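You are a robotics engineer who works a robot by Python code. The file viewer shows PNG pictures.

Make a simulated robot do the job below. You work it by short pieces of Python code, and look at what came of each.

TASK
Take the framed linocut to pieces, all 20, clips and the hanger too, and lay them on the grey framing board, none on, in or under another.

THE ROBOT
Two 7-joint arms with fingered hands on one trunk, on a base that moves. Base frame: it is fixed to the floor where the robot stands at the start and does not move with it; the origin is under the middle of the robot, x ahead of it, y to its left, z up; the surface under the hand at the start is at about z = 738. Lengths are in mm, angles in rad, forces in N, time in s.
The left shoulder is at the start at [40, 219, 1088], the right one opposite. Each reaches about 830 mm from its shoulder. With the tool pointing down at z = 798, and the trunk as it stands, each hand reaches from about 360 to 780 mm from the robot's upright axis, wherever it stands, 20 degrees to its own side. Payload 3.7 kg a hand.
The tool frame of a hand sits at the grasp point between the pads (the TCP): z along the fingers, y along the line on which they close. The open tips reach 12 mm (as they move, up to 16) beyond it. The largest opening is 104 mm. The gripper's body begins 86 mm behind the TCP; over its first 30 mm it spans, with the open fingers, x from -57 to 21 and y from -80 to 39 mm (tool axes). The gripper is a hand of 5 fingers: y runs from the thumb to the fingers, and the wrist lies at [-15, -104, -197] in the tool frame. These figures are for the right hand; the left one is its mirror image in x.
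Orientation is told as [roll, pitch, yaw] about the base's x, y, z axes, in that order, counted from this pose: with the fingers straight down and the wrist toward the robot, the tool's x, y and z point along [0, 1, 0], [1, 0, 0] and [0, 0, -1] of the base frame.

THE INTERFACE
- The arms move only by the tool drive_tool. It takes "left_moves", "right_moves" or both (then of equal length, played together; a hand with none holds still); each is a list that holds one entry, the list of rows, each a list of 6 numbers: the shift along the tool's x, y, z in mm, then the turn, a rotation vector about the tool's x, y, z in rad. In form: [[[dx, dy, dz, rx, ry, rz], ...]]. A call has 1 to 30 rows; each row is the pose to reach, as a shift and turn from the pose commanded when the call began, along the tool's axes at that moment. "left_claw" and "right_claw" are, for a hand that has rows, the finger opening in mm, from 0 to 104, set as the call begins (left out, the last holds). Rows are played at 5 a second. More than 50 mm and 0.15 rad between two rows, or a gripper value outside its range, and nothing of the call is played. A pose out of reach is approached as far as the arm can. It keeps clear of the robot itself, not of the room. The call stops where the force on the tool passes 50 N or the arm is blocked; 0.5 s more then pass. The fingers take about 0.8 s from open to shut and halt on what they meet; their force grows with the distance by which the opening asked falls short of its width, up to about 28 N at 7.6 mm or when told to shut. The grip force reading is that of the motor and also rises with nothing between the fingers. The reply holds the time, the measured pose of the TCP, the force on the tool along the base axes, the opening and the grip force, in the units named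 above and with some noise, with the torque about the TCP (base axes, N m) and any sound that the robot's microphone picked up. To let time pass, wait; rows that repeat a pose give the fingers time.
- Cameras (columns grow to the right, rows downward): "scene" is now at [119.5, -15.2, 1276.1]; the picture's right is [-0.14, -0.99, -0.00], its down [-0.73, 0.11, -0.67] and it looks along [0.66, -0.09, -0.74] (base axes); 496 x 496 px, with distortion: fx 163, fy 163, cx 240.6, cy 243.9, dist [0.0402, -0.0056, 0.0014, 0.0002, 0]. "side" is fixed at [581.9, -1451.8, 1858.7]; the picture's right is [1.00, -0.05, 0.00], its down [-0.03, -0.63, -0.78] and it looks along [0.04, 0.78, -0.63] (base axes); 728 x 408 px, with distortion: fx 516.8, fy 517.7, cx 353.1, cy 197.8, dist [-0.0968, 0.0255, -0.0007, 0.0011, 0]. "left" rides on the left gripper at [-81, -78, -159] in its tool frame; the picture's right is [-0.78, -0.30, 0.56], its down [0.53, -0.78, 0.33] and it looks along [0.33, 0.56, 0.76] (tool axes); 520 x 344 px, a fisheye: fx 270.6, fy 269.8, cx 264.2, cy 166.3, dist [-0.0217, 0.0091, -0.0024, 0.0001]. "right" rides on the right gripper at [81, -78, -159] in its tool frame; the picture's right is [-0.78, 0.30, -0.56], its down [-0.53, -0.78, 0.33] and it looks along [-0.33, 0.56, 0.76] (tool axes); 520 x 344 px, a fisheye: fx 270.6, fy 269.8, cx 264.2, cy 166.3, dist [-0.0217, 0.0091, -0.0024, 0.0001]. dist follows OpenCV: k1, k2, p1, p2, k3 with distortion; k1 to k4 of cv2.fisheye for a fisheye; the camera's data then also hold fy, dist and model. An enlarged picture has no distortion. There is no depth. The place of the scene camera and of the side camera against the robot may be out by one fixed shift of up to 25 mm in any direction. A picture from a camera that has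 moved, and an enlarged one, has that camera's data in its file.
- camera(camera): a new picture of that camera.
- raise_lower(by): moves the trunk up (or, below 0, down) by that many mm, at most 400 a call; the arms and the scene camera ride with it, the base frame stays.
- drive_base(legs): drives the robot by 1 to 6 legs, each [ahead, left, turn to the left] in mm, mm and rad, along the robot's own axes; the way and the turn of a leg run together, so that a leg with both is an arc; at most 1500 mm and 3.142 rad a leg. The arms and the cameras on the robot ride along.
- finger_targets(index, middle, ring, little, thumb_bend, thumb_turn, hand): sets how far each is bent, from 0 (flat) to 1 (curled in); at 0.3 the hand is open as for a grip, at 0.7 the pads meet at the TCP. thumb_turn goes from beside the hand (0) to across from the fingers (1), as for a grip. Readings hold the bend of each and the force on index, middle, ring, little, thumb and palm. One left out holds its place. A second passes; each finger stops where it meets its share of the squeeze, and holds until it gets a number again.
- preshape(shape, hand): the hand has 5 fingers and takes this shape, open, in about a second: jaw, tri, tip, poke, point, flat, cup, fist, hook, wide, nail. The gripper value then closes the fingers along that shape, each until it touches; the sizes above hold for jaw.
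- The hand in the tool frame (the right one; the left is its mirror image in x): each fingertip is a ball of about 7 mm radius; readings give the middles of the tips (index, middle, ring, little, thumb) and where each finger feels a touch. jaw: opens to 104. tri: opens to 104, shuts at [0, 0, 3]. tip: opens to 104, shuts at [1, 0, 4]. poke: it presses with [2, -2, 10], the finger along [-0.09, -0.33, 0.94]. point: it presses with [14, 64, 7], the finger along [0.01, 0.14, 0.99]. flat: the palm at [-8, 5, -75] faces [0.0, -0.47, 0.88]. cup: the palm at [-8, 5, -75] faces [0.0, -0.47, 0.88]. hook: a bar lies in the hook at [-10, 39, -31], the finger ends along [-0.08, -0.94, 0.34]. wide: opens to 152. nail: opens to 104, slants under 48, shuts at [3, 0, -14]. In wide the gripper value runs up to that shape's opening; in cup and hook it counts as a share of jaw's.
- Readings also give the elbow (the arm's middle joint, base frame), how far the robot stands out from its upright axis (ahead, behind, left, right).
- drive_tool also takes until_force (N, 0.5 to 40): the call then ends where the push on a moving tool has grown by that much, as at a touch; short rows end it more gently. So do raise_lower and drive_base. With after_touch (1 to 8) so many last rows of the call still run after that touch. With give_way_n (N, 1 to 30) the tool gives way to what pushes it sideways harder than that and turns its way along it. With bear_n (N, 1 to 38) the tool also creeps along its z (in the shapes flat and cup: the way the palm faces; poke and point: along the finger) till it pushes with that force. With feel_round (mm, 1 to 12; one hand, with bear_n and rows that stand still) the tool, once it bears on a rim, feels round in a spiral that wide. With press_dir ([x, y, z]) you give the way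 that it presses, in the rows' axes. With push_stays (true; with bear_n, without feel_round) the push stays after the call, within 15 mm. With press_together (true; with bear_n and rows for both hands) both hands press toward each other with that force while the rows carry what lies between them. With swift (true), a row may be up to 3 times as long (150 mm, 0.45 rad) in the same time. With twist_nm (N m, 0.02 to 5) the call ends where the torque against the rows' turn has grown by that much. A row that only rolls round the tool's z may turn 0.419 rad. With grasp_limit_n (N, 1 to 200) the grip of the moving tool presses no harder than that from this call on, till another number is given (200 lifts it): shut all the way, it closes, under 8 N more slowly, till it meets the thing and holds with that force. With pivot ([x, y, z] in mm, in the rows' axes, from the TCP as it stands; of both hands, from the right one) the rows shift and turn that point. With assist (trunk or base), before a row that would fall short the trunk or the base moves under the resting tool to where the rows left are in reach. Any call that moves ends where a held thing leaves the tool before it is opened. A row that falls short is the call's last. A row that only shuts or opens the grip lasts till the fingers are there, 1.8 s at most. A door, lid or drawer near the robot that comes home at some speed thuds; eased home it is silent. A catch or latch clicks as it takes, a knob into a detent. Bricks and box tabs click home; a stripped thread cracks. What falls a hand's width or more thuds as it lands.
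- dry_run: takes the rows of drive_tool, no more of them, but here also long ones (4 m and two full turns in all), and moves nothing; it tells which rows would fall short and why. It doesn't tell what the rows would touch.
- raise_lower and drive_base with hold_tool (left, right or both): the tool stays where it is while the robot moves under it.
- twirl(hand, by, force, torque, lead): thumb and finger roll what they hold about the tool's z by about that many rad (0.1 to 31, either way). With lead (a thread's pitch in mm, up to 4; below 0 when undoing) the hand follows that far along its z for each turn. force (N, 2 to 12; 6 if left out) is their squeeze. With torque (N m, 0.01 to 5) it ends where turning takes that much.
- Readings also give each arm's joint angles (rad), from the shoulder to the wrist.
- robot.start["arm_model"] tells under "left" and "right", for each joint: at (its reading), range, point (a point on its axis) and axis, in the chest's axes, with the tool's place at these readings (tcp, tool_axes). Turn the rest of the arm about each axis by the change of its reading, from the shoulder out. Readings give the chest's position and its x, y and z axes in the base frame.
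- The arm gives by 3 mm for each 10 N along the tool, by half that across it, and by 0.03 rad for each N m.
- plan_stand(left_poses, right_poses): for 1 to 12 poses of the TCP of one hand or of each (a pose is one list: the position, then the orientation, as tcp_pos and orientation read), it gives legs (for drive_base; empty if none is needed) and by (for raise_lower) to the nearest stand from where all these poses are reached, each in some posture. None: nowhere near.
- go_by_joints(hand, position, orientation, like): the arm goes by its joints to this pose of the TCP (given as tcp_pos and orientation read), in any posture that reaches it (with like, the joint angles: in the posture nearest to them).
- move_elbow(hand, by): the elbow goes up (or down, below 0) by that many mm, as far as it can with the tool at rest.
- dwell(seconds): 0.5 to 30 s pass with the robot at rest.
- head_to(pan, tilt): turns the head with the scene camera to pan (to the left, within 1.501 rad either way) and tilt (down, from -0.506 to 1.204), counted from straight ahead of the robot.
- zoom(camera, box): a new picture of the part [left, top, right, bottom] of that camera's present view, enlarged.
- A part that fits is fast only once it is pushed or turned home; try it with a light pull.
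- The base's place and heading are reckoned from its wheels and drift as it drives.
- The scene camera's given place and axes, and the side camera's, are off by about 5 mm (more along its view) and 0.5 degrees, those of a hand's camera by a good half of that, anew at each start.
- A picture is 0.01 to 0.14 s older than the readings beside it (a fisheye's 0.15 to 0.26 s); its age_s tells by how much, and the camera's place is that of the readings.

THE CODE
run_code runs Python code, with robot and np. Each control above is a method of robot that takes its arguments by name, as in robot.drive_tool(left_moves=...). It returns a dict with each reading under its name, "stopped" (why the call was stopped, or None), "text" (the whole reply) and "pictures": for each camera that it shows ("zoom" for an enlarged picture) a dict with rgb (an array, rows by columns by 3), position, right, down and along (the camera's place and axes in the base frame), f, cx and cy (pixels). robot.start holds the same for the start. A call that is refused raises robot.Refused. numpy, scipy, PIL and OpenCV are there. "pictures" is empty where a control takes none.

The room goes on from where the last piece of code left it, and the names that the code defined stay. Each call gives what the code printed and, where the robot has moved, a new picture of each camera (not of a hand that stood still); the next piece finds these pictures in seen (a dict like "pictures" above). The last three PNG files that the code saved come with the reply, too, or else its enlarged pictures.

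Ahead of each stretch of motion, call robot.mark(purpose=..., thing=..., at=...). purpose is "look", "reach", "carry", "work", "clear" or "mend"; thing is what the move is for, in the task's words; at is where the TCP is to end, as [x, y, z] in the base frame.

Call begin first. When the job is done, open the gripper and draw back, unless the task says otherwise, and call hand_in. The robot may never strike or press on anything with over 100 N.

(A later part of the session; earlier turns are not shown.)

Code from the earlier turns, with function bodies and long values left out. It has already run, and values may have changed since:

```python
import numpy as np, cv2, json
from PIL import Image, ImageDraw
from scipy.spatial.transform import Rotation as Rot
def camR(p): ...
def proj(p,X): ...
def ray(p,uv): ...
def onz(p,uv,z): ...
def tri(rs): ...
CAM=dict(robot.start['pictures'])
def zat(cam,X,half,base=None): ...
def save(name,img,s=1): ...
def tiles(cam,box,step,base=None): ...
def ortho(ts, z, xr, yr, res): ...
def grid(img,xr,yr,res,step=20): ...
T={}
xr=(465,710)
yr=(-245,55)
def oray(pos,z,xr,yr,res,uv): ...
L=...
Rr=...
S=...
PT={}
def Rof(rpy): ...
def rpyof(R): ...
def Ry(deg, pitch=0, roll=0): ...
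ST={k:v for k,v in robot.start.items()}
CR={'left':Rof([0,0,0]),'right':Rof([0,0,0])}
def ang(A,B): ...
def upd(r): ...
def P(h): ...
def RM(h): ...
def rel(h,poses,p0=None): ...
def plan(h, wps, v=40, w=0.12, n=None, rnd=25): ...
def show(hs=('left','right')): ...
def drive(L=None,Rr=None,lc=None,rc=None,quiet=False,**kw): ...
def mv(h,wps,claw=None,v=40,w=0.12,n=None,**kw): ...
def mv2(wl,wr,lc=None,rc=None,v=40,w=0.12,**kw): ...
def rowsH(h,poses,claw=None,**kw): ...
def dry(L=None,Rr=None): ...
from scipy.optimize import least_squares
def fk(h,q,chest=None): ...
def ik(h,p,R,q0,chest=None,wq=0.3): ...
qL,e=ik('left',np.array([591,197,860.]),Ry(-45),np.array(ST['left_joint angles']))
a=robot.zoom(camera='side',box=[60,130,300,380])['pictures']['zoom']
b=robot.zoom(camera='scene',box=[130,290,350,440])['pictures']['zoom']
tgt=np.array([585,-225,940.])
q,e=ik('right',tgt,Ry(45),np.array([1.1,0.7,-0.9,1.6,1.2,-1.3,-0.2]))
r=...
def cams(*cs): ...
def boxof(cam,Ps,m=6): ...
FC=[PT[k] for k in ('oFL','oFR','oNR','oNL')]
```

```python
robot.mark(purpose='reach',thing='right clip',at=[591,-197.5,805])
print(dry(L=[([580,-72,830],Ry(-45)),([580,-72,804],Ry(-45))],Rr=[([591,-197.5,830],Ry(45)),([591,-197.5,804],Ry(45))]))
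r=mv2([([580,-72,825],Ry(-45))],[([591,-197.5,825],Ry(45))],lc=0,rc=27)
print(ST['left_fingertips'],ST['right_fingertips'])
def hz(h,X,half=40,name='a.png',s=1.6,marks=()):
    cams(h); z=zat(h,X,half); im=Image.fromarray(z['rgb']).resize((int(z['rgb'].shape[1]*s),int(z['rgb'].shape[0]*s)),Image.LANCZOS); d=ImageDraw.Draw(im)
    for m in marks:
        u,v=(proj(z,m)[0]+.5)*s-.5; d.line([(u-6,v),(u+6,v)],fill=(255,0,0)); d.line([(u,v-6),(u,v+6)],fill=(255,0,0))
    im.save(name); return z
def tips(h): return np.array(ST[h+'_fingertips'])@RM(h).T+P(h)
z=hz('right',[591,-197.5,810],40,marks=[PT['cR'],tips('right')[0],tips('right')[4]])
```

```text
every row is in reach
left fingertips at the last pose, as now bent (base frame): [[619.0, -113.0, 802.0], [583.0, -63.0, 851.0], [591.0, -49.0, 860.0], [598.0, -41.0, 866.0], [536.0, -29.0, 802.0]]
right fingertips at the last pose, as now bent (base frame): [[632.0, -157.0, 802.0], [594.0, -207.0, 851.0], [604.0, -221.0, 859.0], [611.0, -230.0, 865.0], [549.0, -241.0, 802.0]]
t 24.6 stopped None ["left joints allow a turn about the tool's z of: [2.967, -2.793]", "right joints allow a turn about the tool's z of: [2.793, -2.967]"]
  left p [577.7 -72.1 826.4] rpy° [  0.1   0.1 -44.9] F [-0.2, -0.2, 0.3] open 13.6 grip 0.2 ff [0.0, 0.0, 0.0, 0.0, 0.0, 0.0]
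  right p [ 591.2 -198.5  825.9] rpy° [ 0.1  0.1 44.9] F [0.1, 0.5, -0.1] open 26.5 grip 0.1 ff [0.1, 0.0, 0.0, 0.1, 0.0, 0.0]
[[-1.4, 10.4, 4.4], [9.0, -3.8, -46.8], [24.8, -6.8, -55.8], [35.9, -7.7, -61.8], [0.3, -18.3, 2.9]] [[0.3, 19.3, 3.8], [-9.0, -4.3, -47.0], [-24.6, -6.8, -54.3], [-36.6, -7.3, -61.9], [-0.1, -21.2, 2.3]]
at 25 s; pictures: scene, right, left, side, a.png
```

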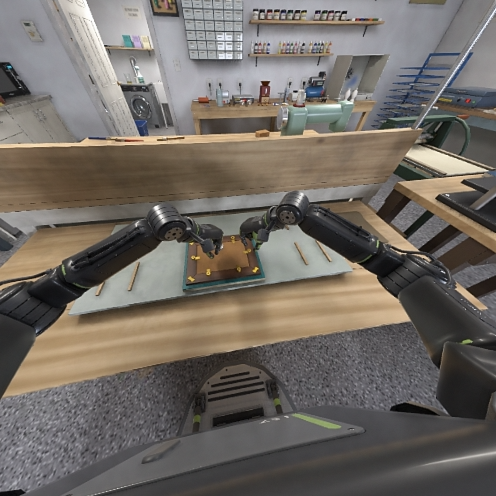

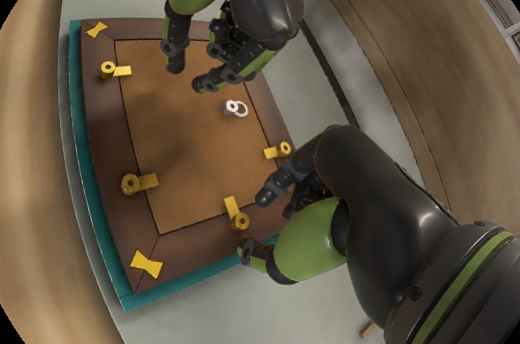

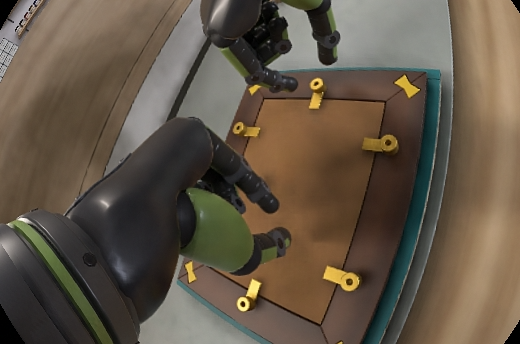

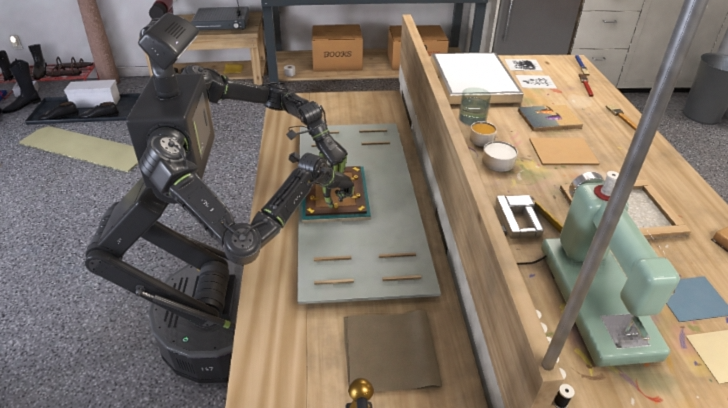

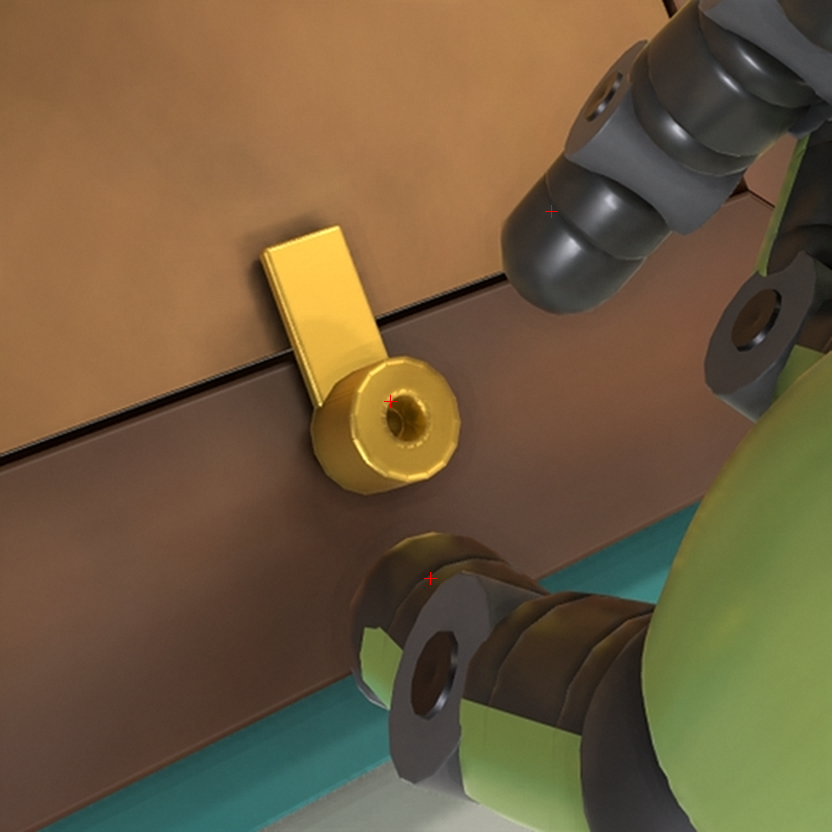

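```python
C2={k:dict(T[k][0]) for k in ('left','right','scene')}
r=robot.camera(camera='left'); print(r['text'])
cams()
T['left']=tiles('left',boxof('left',FC),130);T['right']=tiles('right',boxof('right',FC),130)
C3={k:dict(T[k][0]) for k in ('left','right')}
save('b.png',grid(ortho(T['left'],793,xr,yr,.3),xr,yr,.3))
save('c.png',grid(ortho(T['right'],793,xr,yr,.3),xr,yr,.3))
zl=hz('left',P('left'),30,marks=[tips('left')[0],tips('left')[4]]); zr=z
```

```text
taken
at 25 s; pictures: b.png, c.png, a.png
```

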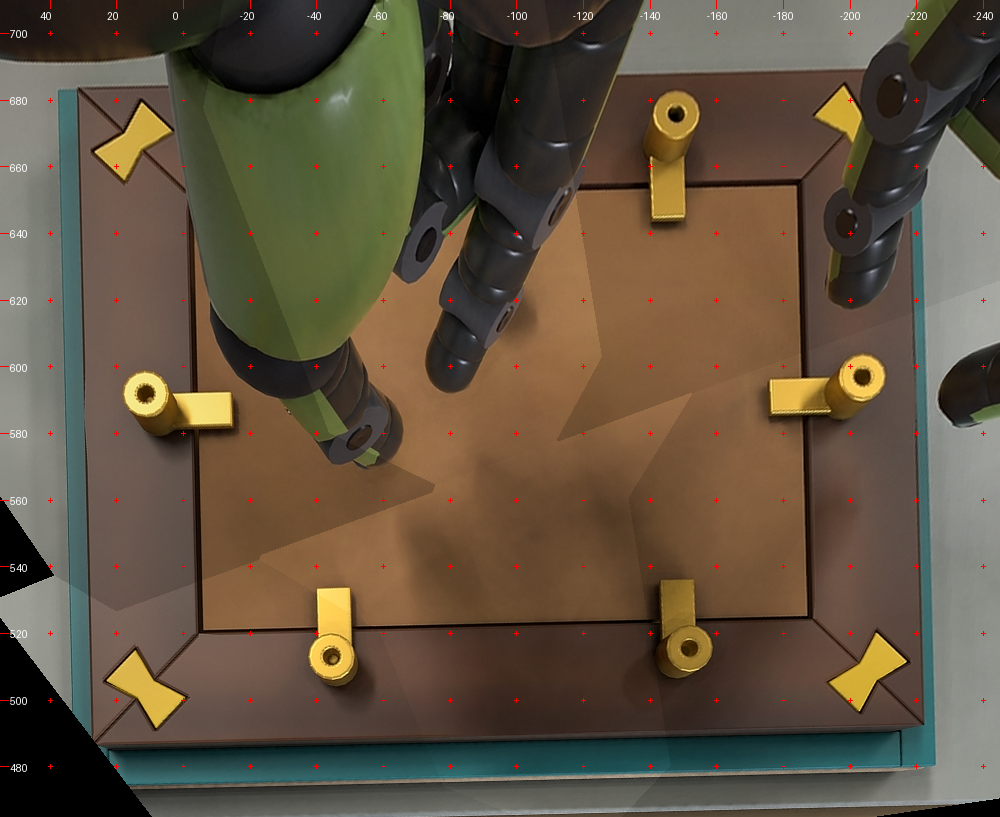

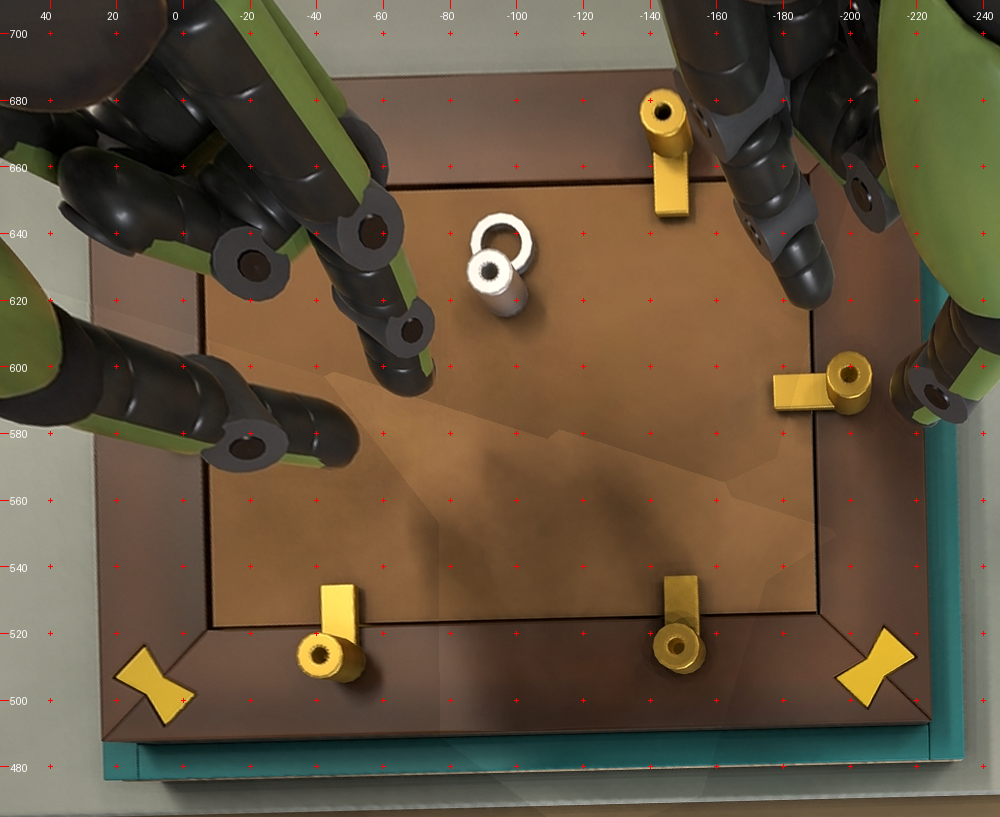

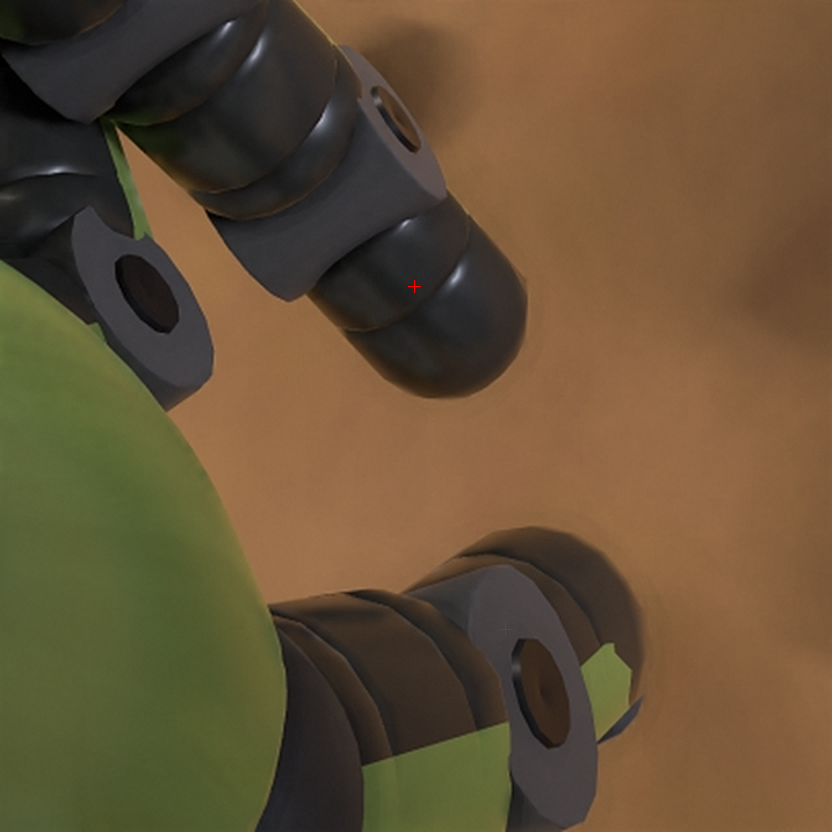

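```python
L2={'cL':(152,410),'cFL':(319,148),'cFR':(665,139),'cR':(845.5,393.5),'cNR':(677.5,656),'cNL':(331.5,664),'han':(496,292),'oFL':(79,94),'oFR':(902,74),'oNR':(919,724),'oNL':(95,744),'iFL':(190,199),'iFR':(798,184),'iNR':(808,619),'iNL':(201,634)}
R2={'cL':(145,401),'cFL':(313.5,137),'cFR':(661,128.5),'cR':(842,384),'cNR':(674.5,648),'cNL':(326.5,657),'han':(492,283),'oFL':(87,90),'oFR':(911,69),'oNR':(927,723),'oNL':(103,740),'iFL':(197,194),'iFR':(806,179),'iNR':(816,615),'iNL':(208,630)}
S2={'cL':(155,386.5),'cFL':(322,125.5),'cFR':(666,119),'cR':(845,372.5),'cNR':(678.5,632.5),'cNL':(334,640),'han':(498,271.5),'oFL':(81,87),'oFR':(905,71),'oNR':(920,721),'oNL':(96,739),'iFL':(191,192),'iFR':(800,181),'iNR':(811,616),'iNL':(202,629)}
L3={'cL':(145.5,394),'cFR':(675.5,114),'cR':(862.5,376.5),'cNR':(689,648.5),'cNL':(331.5,657),'oFL':(78,88),'oNR':(924,724),'oNL':(94,743),'iFR':(802,180),'iNR':(813,618),'iNL':(199,633)}
R3={'cFR':(662.5,112),'cR':(849,374),'cNR':(676,646),'cNL':(319.5,655),'han':(489,271),'oNR':(931,720),'oNL':(102,741),'iNR':(819,613),'iNL':(207,630)}
SP=robot.start['pictures']
views=[('left',SP['left'],L,793,0),('right',SP['right'],Rr,793,0),('scene',SP['scene'],S,803,0),('left',C2['left'],L2,793,1),('right',C2['right'],R2,793,1),('scene',C2['scene'],S2,803,1),('left',C3['left'],L3,793,1),('right',C3['right'],R3,793,1)]
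names=list(PT); cidx={'left':0,'right':1,'scene':2}
obs=[]
for vi,(c,p,D,zz,ep) in enumerate(views):
    for k,uv in D.items():
        o,d=oray(np.array(p['position']),zz,xr,yr,.3,uv); obs.append((vi,names.index(k),camR(p)@d))
tipobs=[]
for h,zz,uv,ti in (('left',zl,(440,312),0),('right',zr,(563,250),0)):
    o,d=ray(zz,((uv[0]+.5)/1.6-.5,(uv[1]+.5)/1.6-.5)); tipobs.append((h,camR(zz)@d,camR(zz)@(tips(h)[ti]-o)))
def unpack(x):
    return x[:18].reshape(3,6),x[18:21],x[21:21+6*len(views)].reshape(-1,6),x[21+6*len(views):].reshape(-1,3)
def res(x,wt=1.0):
    M,B,V,X=unpack(x); out=[]
    for vi,li,dc in obs:
        c,p,D,zz,ep=views[vi]; Xw=X[li]
        if ep==0: Xw=Rot.from_rotvec([0,0,B[2]]).apply(Xw)+[B[0],B[1],0]
        m=M[cidx[c]]+V[vi]; Xc=camR(p)@(Xw-p['position'])-m[:3]; dd=Rot.from_rotvec(m[3:]).apply(dc)
        out.append(np.cross(Xc,dd)/0.25)
    for h,dc,Xc in tipobs:
        m=M[cidx[h]]; out.append(wt*np.cross(Xc-m[:3],Rot.from_rotvec(m[3:]).apply(dc))/1.0)
    out+= [M[:2,:3].ravel()/2,M[:2,3:].ravel()/0.004,M[2,:3]/12,M[2,3:]/0.007,B/[2,2,.003],V[:,:3].ravel()/.4,V[:,3:].ravel()/.001]
    out.append((X[:6,2]-X[:6,2].mean())/.2); out.append((X[7:,2]-X[7:,2].mean())/.2)
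    return np.concatenate(out)
x0=np.concatenate([np.zeros(21+6*len(views)),np.array([PT[k] for k in names]).ravel()])
for wt in (0,1):
    s=least_squares(res,x0,args=(wt,),x_scale='jac'); M,B,V,X=unpack(s.x)
    print('wt',wt,'cost',s.cost,len(s.fun)); print(M[:,:3],np.degrees(M[:,3:]),B)
    for k,p in zip(names,X): print(' ',k,p,end=';')
    print()
```

```text
wt 0 cost 26.220261367461408 419
[[-0.44 -1.52  0.65]
 [-0.44 -2.3   0.52]
 [-1.36  5.29 10.66]] [[-0.12  0.01 -0.05]
 [ 0.12 -0.12  0.01]
 [ 0.04  0.07 -0.24]] [0.93 0.76 0.  ]
  cL [584.63   4.82 806.02];  cFL [660.61 -43.51 806.08];  cFR [ 663.21 -143.55  806.04];  cR [ 589.74 -195.82  806.08];  cNR [ 513.74 -147.53  806.06];  cNL [511.18 -47.38 806.02];  han [619.09 -94.74 805.53];  oFL [680.16  28.88 797.29];  oFR [ 686.49 -215.08  797.21];  oNR [ 493.73 -220.17  797.35];  oNL [487.43  24.   797.16];  iFL [649.34  -3.82 797.27];  iFR [ 653.78 -184.12  797.24];  iNR [ 524.89 -187.4   797.3 ];  iNL [520.15  -7.24 797.24];
wt 1 cost 27.652721508087062 419
[[-1.13 -1.76  0.2 ]
 [-0.08 -2.89  0.1 ]
 [-1.54  4.63 10.29]] [[-0.13 -0.   -0.06]
 [ 0.14 -0.12 -0.  ]
 [ 0.04  0.06 -0.25]] [0.96 0.78 0.  ]
  cL [584.74   5.11 806.9 ];  cFL [660.71 -43.18 806.95];  cFR [ 663.33 -143.19  806.92];  cR [ 589.89 -195.47  806.95];  cNR [ 513.91 -147.22  806.94];  cNL [511.32 -47.1  806.89];  han [619.21 -94.41 806.41];  oFL [680.24  29.2  798.17];  oFR [ 686.62 -214.69  798.09];  oNR [ 493.93 -219.83  798.22];  oNL [487.56  24.26 798.03];  iFL [649.43  -3.5  798.15];  iFR [ 653.92 -183.75  798.12];  iNR [ 525.07 -187.07  798.17];  iNL [520.28  -6.97 798.11];
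at 25 s; pictures: none, as the robot has not moved
```

```python
MC={c:M[i].copy() for c,i in cidx.items()}
PT={k:p.copy() for k,p in zip(names,X)}
def fix(c,p):
    if p.get('fixed') or c not in MC: return p
    q=dict(p); Rc=camR(p); m=MC[c]; q['position']=np.array(p['position'])+Rc.T@m[:3]
    Rn=Rot.from_rotvec(m[3:]).as_matrix().T@Rc; q['right'],q['down'],q['along']=Rn; q['fixed']=True; return q
_zat=zat; _tiles=tiles
def zat(cam,X,half): return fix(cam,_zat(cam,X,half,{cam:fix(cam,CAM[cam])}))
def tiles(cam,box,step): return [fix(cam,t) for t in _tiles(cam,box,step)]
robot.mark(purpose='work',thing='hold the framed linocut down',at=[579,-72,808])
p=P('left')
r=rowsH('left',[([579,-72,z_],None) for z_ in (821,816,812,809,806,804,802,800)],claw=0,until_force=3)
print(ST['left_fingertips'],tips('left')[[0,4]])
```

```text
t 26.8 stopped stopped in row 7 (left hand): the force on the tool changed by as much as was asked; the commanded pose now lies on the row's line, as far along as the tool got ["left joints allow a turn about the tool's z of: [2.967, -2.793]", "stopped in row 7 (left hand): the force on the tool changed by as much as was asked; the commanded pose now lies on the row's line, as far along as the tool got"]
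  left p [580.7 -71.9 806.8] rpy° [  0.1   0.1 -44.9] F [0.6, 0.5, 2.6] open 0.0 grip 28.1 ff [0.0, 0.0, 0.1, 0.0, 0.1, 0.0]
[[-3.9, -10.4, -1.7], [8.6, -2.2, -52.1], [25.3, -6.3, -59.8], [36.7, -7.9, -65.7], [5.9, 4.8, -1.6]] [[570.58 -67.32 808.5 ]
 [588.26 -71.12 808.41]]
at 27 s; pictures: scene, left, side
```

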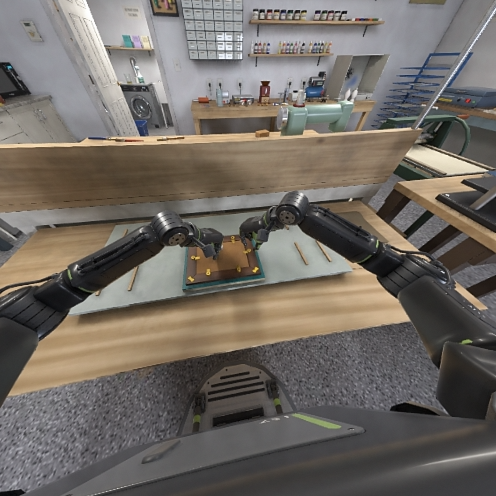

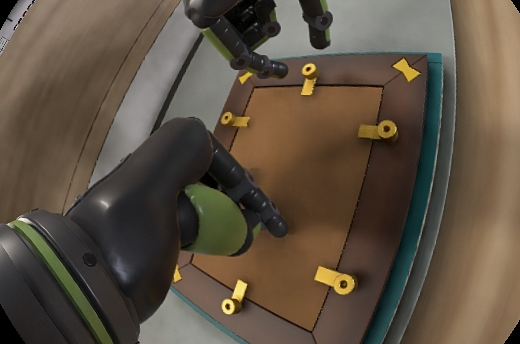

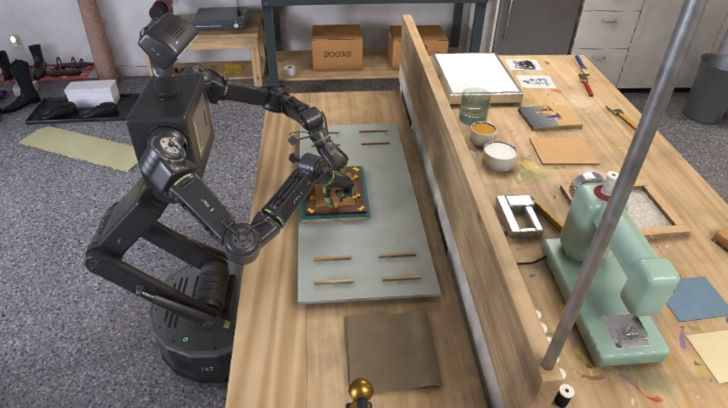

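```python
z=hz('right',[580,-70,803],35,marks=[tips('left')[0],tips('left')[4]])
z2=hz('left',[580,-70,803],35,'b.png',marks=[tips('left')[0],tips('left')[4]])
z3=hz('side',[580,-70,803],50,'c.png',marks=[tips('left')[0],tips('left')[4]])
print(r['text'])
```

```text
clock: 26.8
left_tcp_pos: [580.7, -71.9, 806.8]
left_orientation: [0.002, 0.001, -0.784]
left_ft_force: [0.6, 0.5, 2.6]
left_ft_torque: [-0.01, -0.03, 0.0]
left_opening: 0.0
left_gripper_force: 28.1
left_shape: tip
left_bend: [0.75, 0.96, 0.98, 0.99, 0.72, 1.0]
left_finger forces: [0.0, 0.0, 0.1, 0.0, 0.1, 0.0]
left_fingertips: [[-3.9, -10.4, -1.7], [8.6, -2.2, -52.1], [25.3, -6.3, -59.8], [36.7, -7.9, -65.7], [5.9, 4.8, -1.6]]
left_joint angles: [1.012, 0.517, -1.124, 1.81, 0.906, -1.201, 0.358]
left_elbow: [379.8, 260.4, 943.4]
right_tcp_pos: [591.5, -198.2, 825.6]
right_orientation: [0.001, 0.002, 0.784]
right_ft_force: [-0.4, -0.1, -0.3]
right_ft_torque: [-0.02, 0.02, -0.01]
right_opening: 26.5
right_gripper_force: 0.0
right_shape: tip
right_bend: [0.6, 0.93, 0.95, 0.96, 0.6, 1.0]
right_finger forces: [0.0, 0.1, 0.1, 0.0, 0.0, 0.0]
right_fingertips: [[0.3, 19.3, 3.8], [-9.0, -4.3, -47.0], [-24.6, -6.8, -54.3], [-36.6, -7.3, -61.9], [-0.1, -21.2, 2.3]]
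right_joint angles: [0.948, 0.672, -0.942, 1.84, 1.04, -1.237, 0.166]
right_elbow: [348.4, -497.9, 943.7]
left joints allow a turn about the tool's z of: [2.967, -2.793]
trunk travel left (down, up): [-324.0, 148.0]
robot x, y, heading: [93.6, -97.7, -0.001]
stands out: [561.0, 387.0, 431.0, 481.0]
chest position: [92.3, -96.4, 1085.0]
chest axes: [[1.0, -0.0001, -0.002], [0.0001, 1.0, 0.0006], [0.002, -0.0006, 1.0]]
head pan, tilt: [-0.141, 0.833]
stopped in row 7 (left hand): the force on the tool changed by as much as was asked; the commanded pose now lies on the row's line, as far along as the tool got
at 27 s; pictures: a.png, b.png, c.png
```

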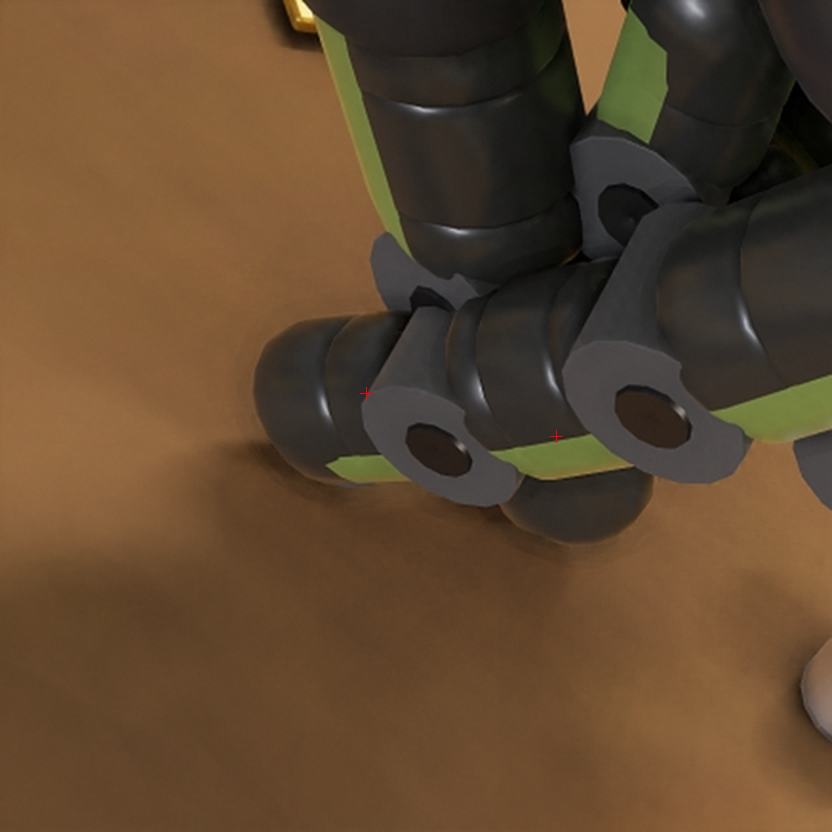

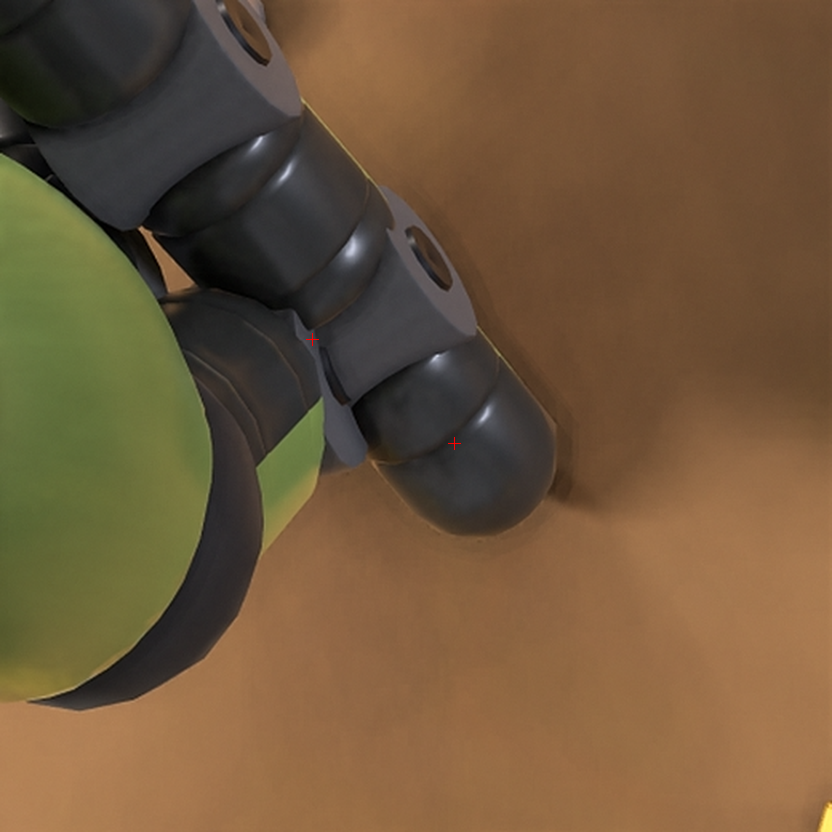

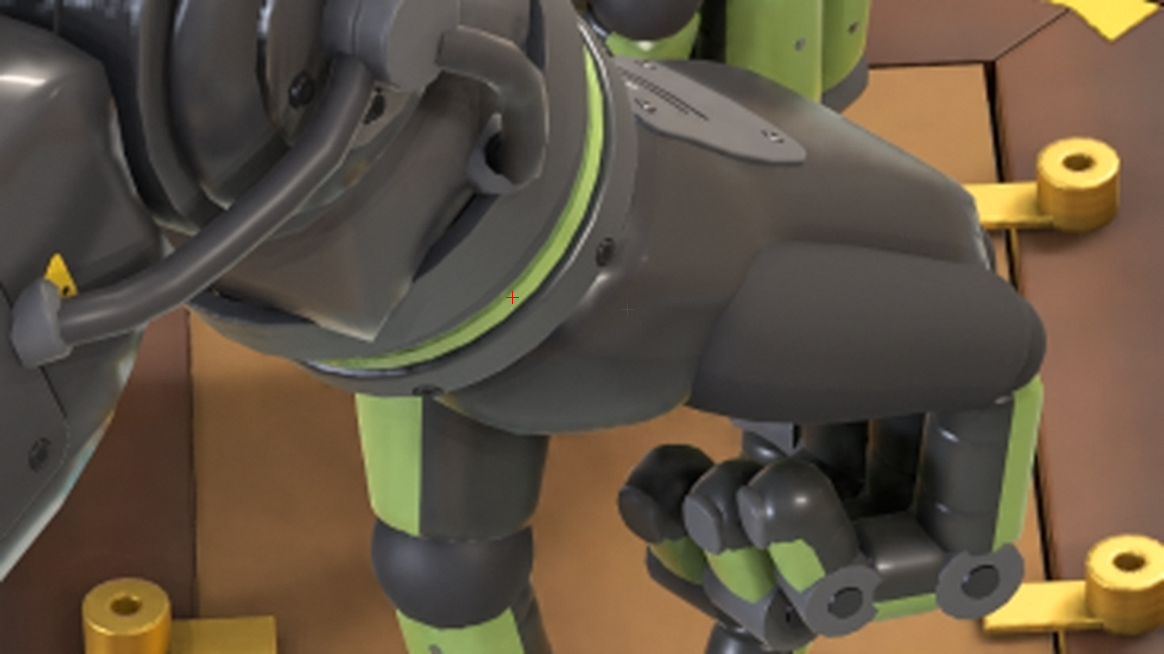

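```python
r=rowsH('left',[(P('left'),None)]*3,bear_n=12,push_stays=True)
print(ST['left_fingertips'])
robot.mark(purpose='reach',thing='right clip',at=[590.5,-195,809])
r=rowsH('right',[([590.5,-195,z_],None) for z_ in (820,815,812,810,808,806,804)],until_force=2)
print(ST['right_fingertips'],tips('right')[[0,4]]); show('left')
z=hz('right',[590,-195.5,805],30,marks=[PT['cR'],tips('right')[0],tips('right')[4]])
z2=hz('left',[590,-195.5,805],30,'b.png',marks=[PT['cR'],tips('right')[0],tips('right')[4]])
```

```text
t 27.9 stopped None ["left joints allow a turn about the tool's z of: [2.967, -2.793]"]
  left p [581.3 -73.8 805.4] rpy° [  0.1  -0.7 -45.1] F [-0.5, -0.4, 16.0] open 0.0 grip 28.5 ff [5.2, 0.1, 0.1, 0.1, 18.4, 0.0]
[[-4.7, -9.5, -1.0], [9.7, -2.8, -52.1], [24.7, -5.7, -59.0], [36.4, -7.9, -64.8], [6.4, 5.5, -1.6]]
t 29.8 stopped stopped in row 7 (right hand): the force on the tool changed by as much as was asked; the commanded pose now lies on the row's line, as far along as the tool got ["right joints allow a turn about the tool's z of: [2.793, -2.967]", "stopped in row 7 (right hand): the force on the tool changed by as much as was asked; the commanded pose now lies on the row's line, as far along as the tool got"]
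  right p [ 590.6 -196.2  809.2] rpy° [-0.1  0.1 44.9] F [0.0, -0.4, 0.6] open 26.7 grip 0.1 ff [0.0, 0.0, 0.1, 0.0, 0.2, 0.0]
[[0.3, 19.3, 3.8], [-9.0, -4.3, -47.0], [-24.6, -6.8, -54.3], [-36.6, -7.3, -61.9], [-0.1, -21.2, 2.3]] [[ 604.05 -182.37  805.36]
 [ 575.66 -211.25  806.94]]
  left p [578.8 -71.6 804. ] rpy° [  0.2  -0.5 -45. ] F [-2.2, 1.9, 11.0] open 0.0 grip 28.0 ff [0.0, 0.0, 0.0, 0.1, 14.5, 0.0]
at 30 s; pictures: scene, right, side, a.png, b.png
```

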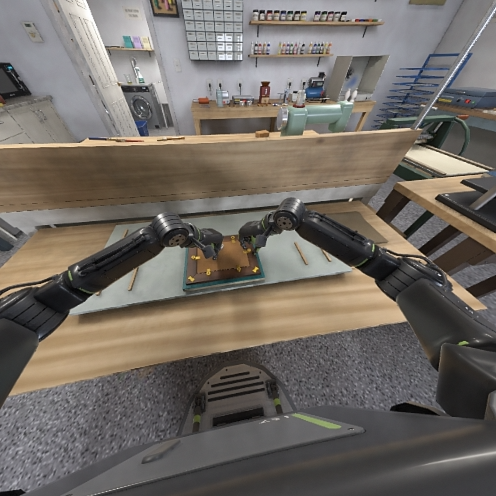

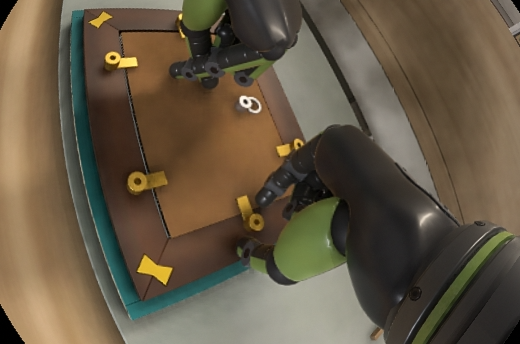

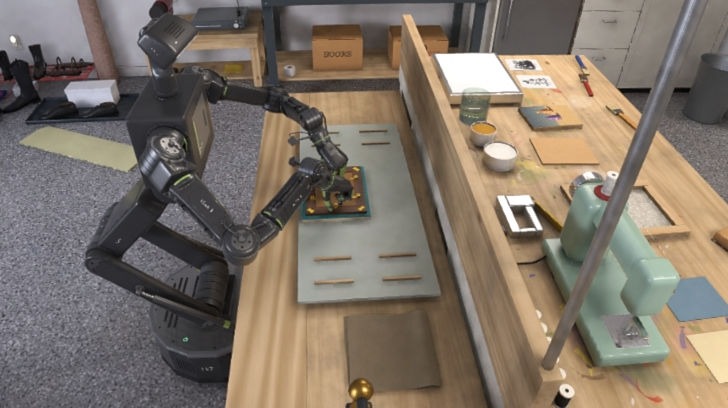

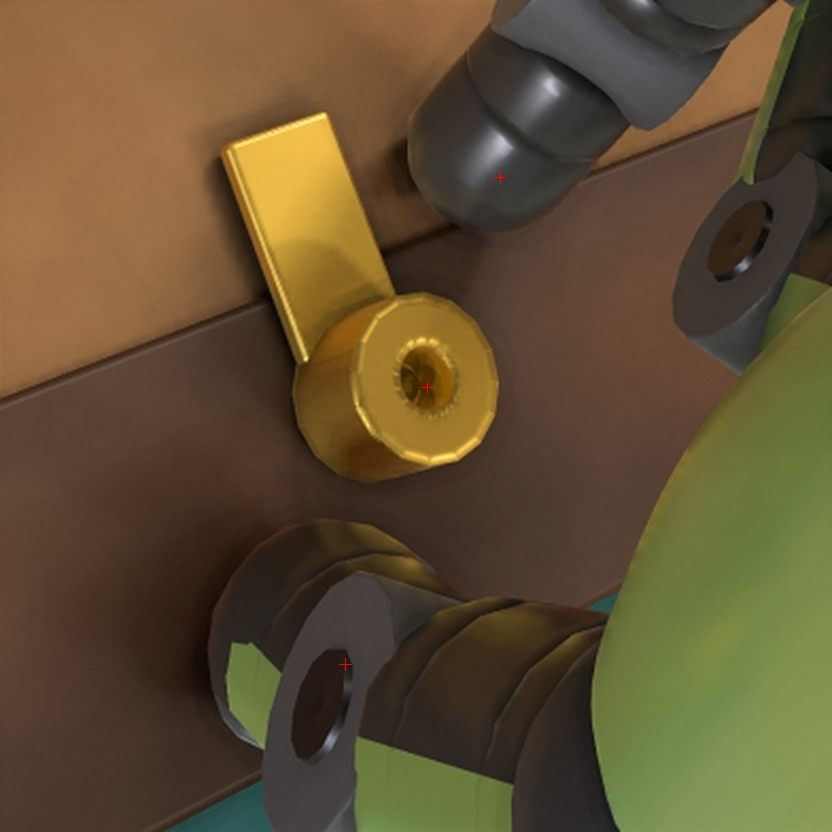

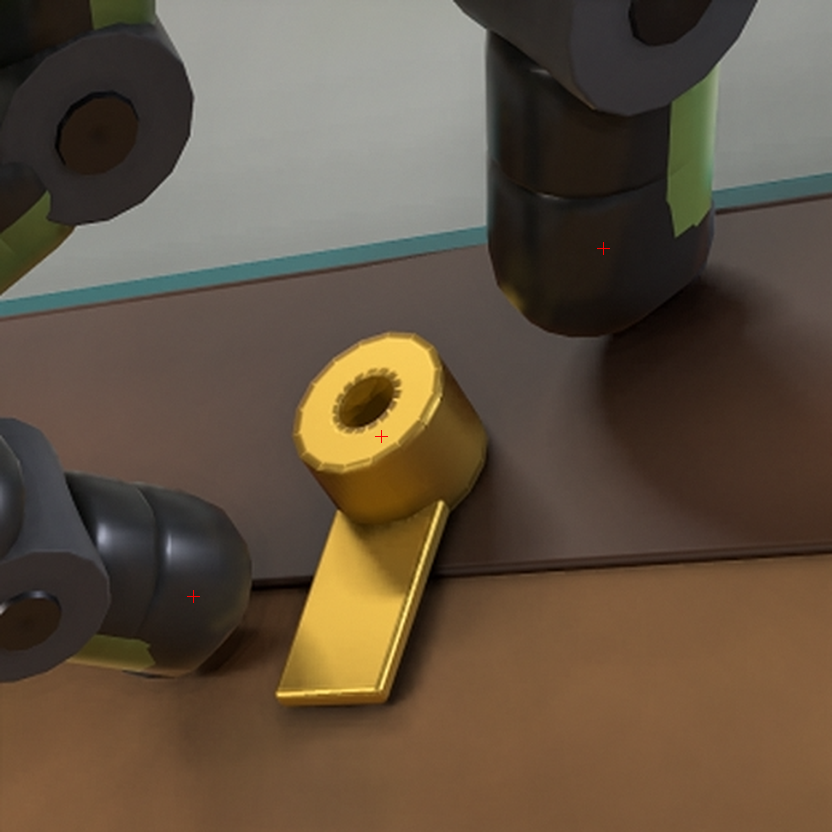

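```python
robot.mark(purpose='work',thing='pull the right clip off its pin',at=[591.3,-196.8,822])
p=np.array([591.3,-196.8,809.0])
r=rowsH('right',[(p,None)]*5,claw=0,grasp_limit_n=14,bear_n=3)
print(ST['right_fingertips'],tips('right')[[0,4]]); show('left'); print([k for k in r.keys()])
z=hz('right',[590,-195.5,805],30,marks=[PT['cR'],tips('right')[0],tips('right')[4]])
z2=hz('left',[590,-195.5,805],30,'b.png',marks=[PT['cR'],tips('right')[0],tips('right')[4]])
```

```text
t 32.2 stopped None ["right joints allow a turn about the tool's z of: [1.396, -2.967]"]
  right p [ 591.2 -194.4  810.7] rpy° [-0.2 -0.1 44.8] F [2.9, 0.0, 3.3] open 5.3 grip 14.3 ff [16.2, 0.0, 0.1, 0.0, 12.1, 0.0]
[[1.2, 7.9, 3.3], [-9.3, -4.0, -53.7], [-25.8, -6.7, -61.6], [-36.7, -6.9, -68.4], [-1.9, -13.1, 2.7]] [[ 595.97 -187.98  807.41]
 [ 583.25 -204.98  807.98]]
  left p [580.7 -71.8 803.2] rpy° [  0.1  -0.5 -45. ] F [0.3, 0.1, 10.1] open 0.0 grip 27.8 ff [2.7, 0.0, 0.1, 0.0, 12.9, 0.1]
['stopped', 'text', 'clock', 'left_tcp_pos', 'left_orientation', 'left_ft_force', 'left_mean force', 'left_still pressing with', 'left_ft_torque', 'left_opening', 'left_gripper_force', 'left_shape', 'left_bend', 'left_finger forces', 'left_fingertips', 'left_touch', 'left_joint angles', 'left_elbow', 'right_tcp_pos', 'right_orientation', 'right_ft_force', 'right_mean force', 'right_ft_torque', 'right_opening', 'right_gripper_force', 'right_shape', 'right_bend', 'right_finger forces', 'right_fingertips', 'right_touch', 'right_joint angles', 'right_elbow', "right joints allow a turn about the tool's z of", 'trunk travel left (down, up)', 'robot x, y, heading', 'stands out', 'chest position', 'chest axes', 'head pan, tilt', 'pictures']
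at 32 s; pictures: scene, right, side, a.png, b.png
```

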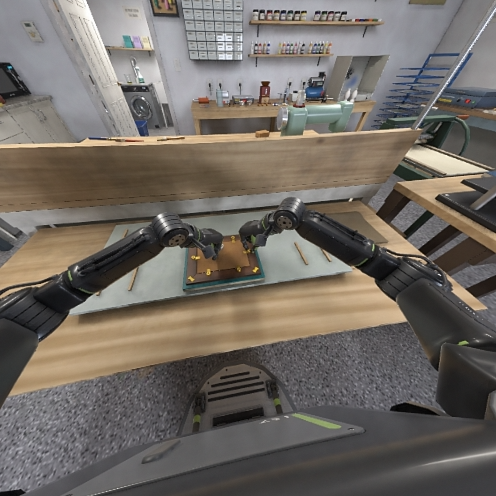

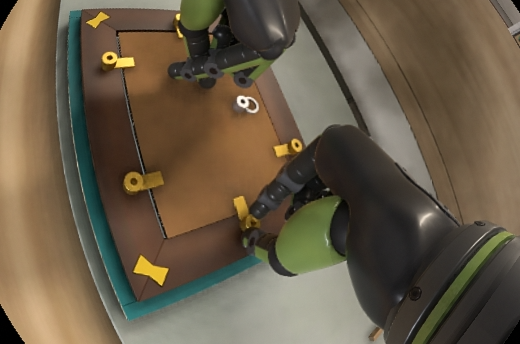

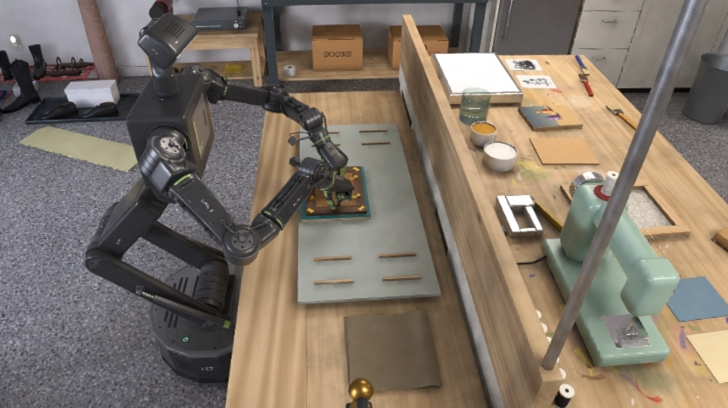

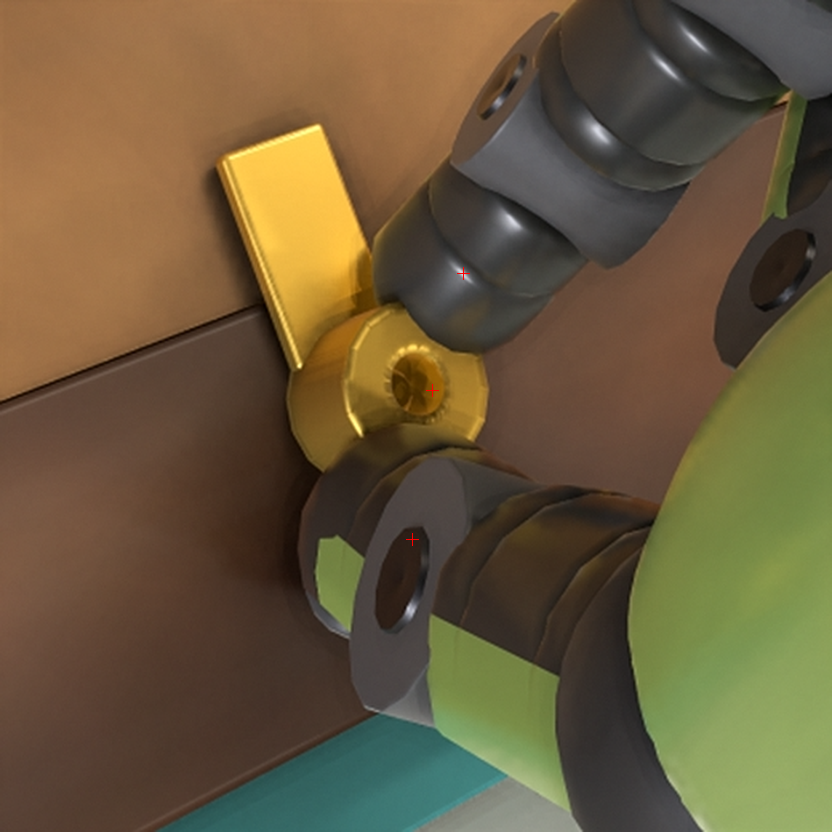

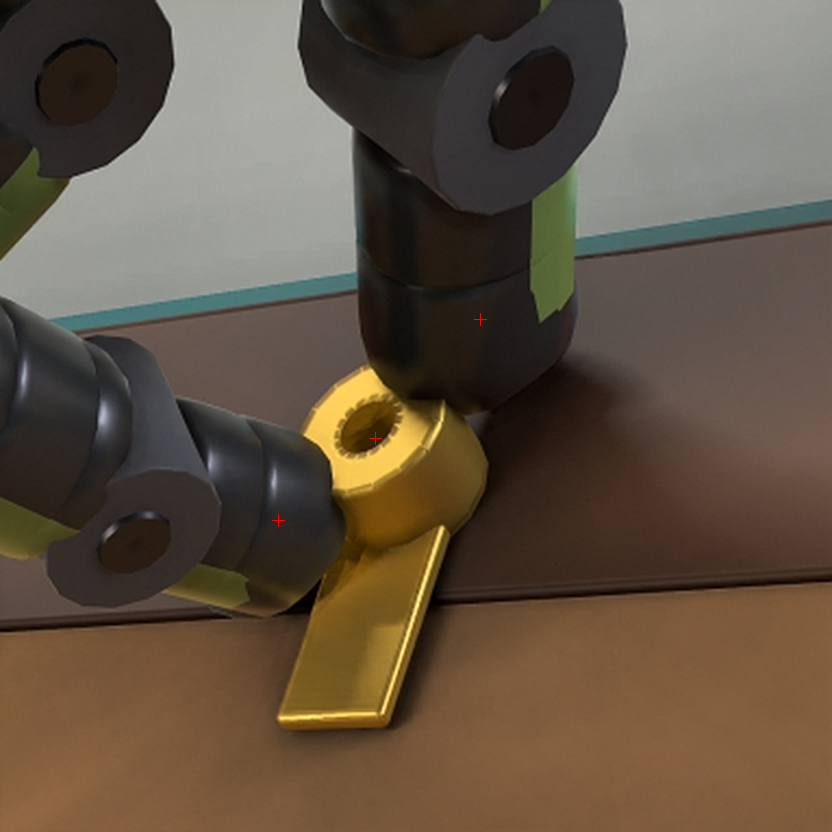

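```python
print(ST['right_touch'],ST['left_touch'])
p=P('right')
r=rowsH('right',[(p+[0,0,d],None) for d in (1,2,3,4,4,4)])
print(ST['right_fingertips'],tips('right')[[0,4]],ST.get('right_touch'),ST['right_mean force']); show('left')
z=hz('right',[590,-195.5,805],30,marks=[PT['cR'],tips('right')[0],tips('right')[4]])
z2=hz('left',[590,-195.5,805],30,'b.png',marks=[PT['cR'],tips('right')[0],tips('right')[4]])
```

```text
[[2.2, 4.7, 6.1], None, None, None, [1.5, -7.4, 2.4]] [[-4.8, -7.9, -3.7], None, None, None, [2.4, 4.8, -0.8]]
t 33.9 stopped None ["right joints allow a turn about the tool's z of: [2.793, -2.967]"]
  right p [ 591.8 -194.2  815.7] rpy° [-0.1 -0.2 44.9] F [1.4, 0.9, 6.4] open 3.0 grip 1.4 ff [0.0, 0.1, 0.1, 0.0, 0.0, 0.0]
[[1.9, 2.1, 3.6], [-8.7, -3.8, -53.3], [-25.0, -6.2, -60.6], [-35.3, -7.2, -65.7], [-1.4, -6.4, 0.4]] [[ 591.96 -191.37  812.1 ]
 [ 588.25 -199.71  815.28]] [[2.2, 4.7, 6.1], None, None, None, [1.5, -7.4, 2.4]] [2.58, -1.0, 5.8]
  left p [581.5 -72.8 804.3] rpy° [  0.2  -0.6 -45. ] F [0.3, 0.8, 13.5] open 0.0 grip 28.1 ff [3.8, 0.0, 0.0, 0.0, 14.2, 0.1]
at 34 s; pictures: scene, right, side, a.png, b.png
```

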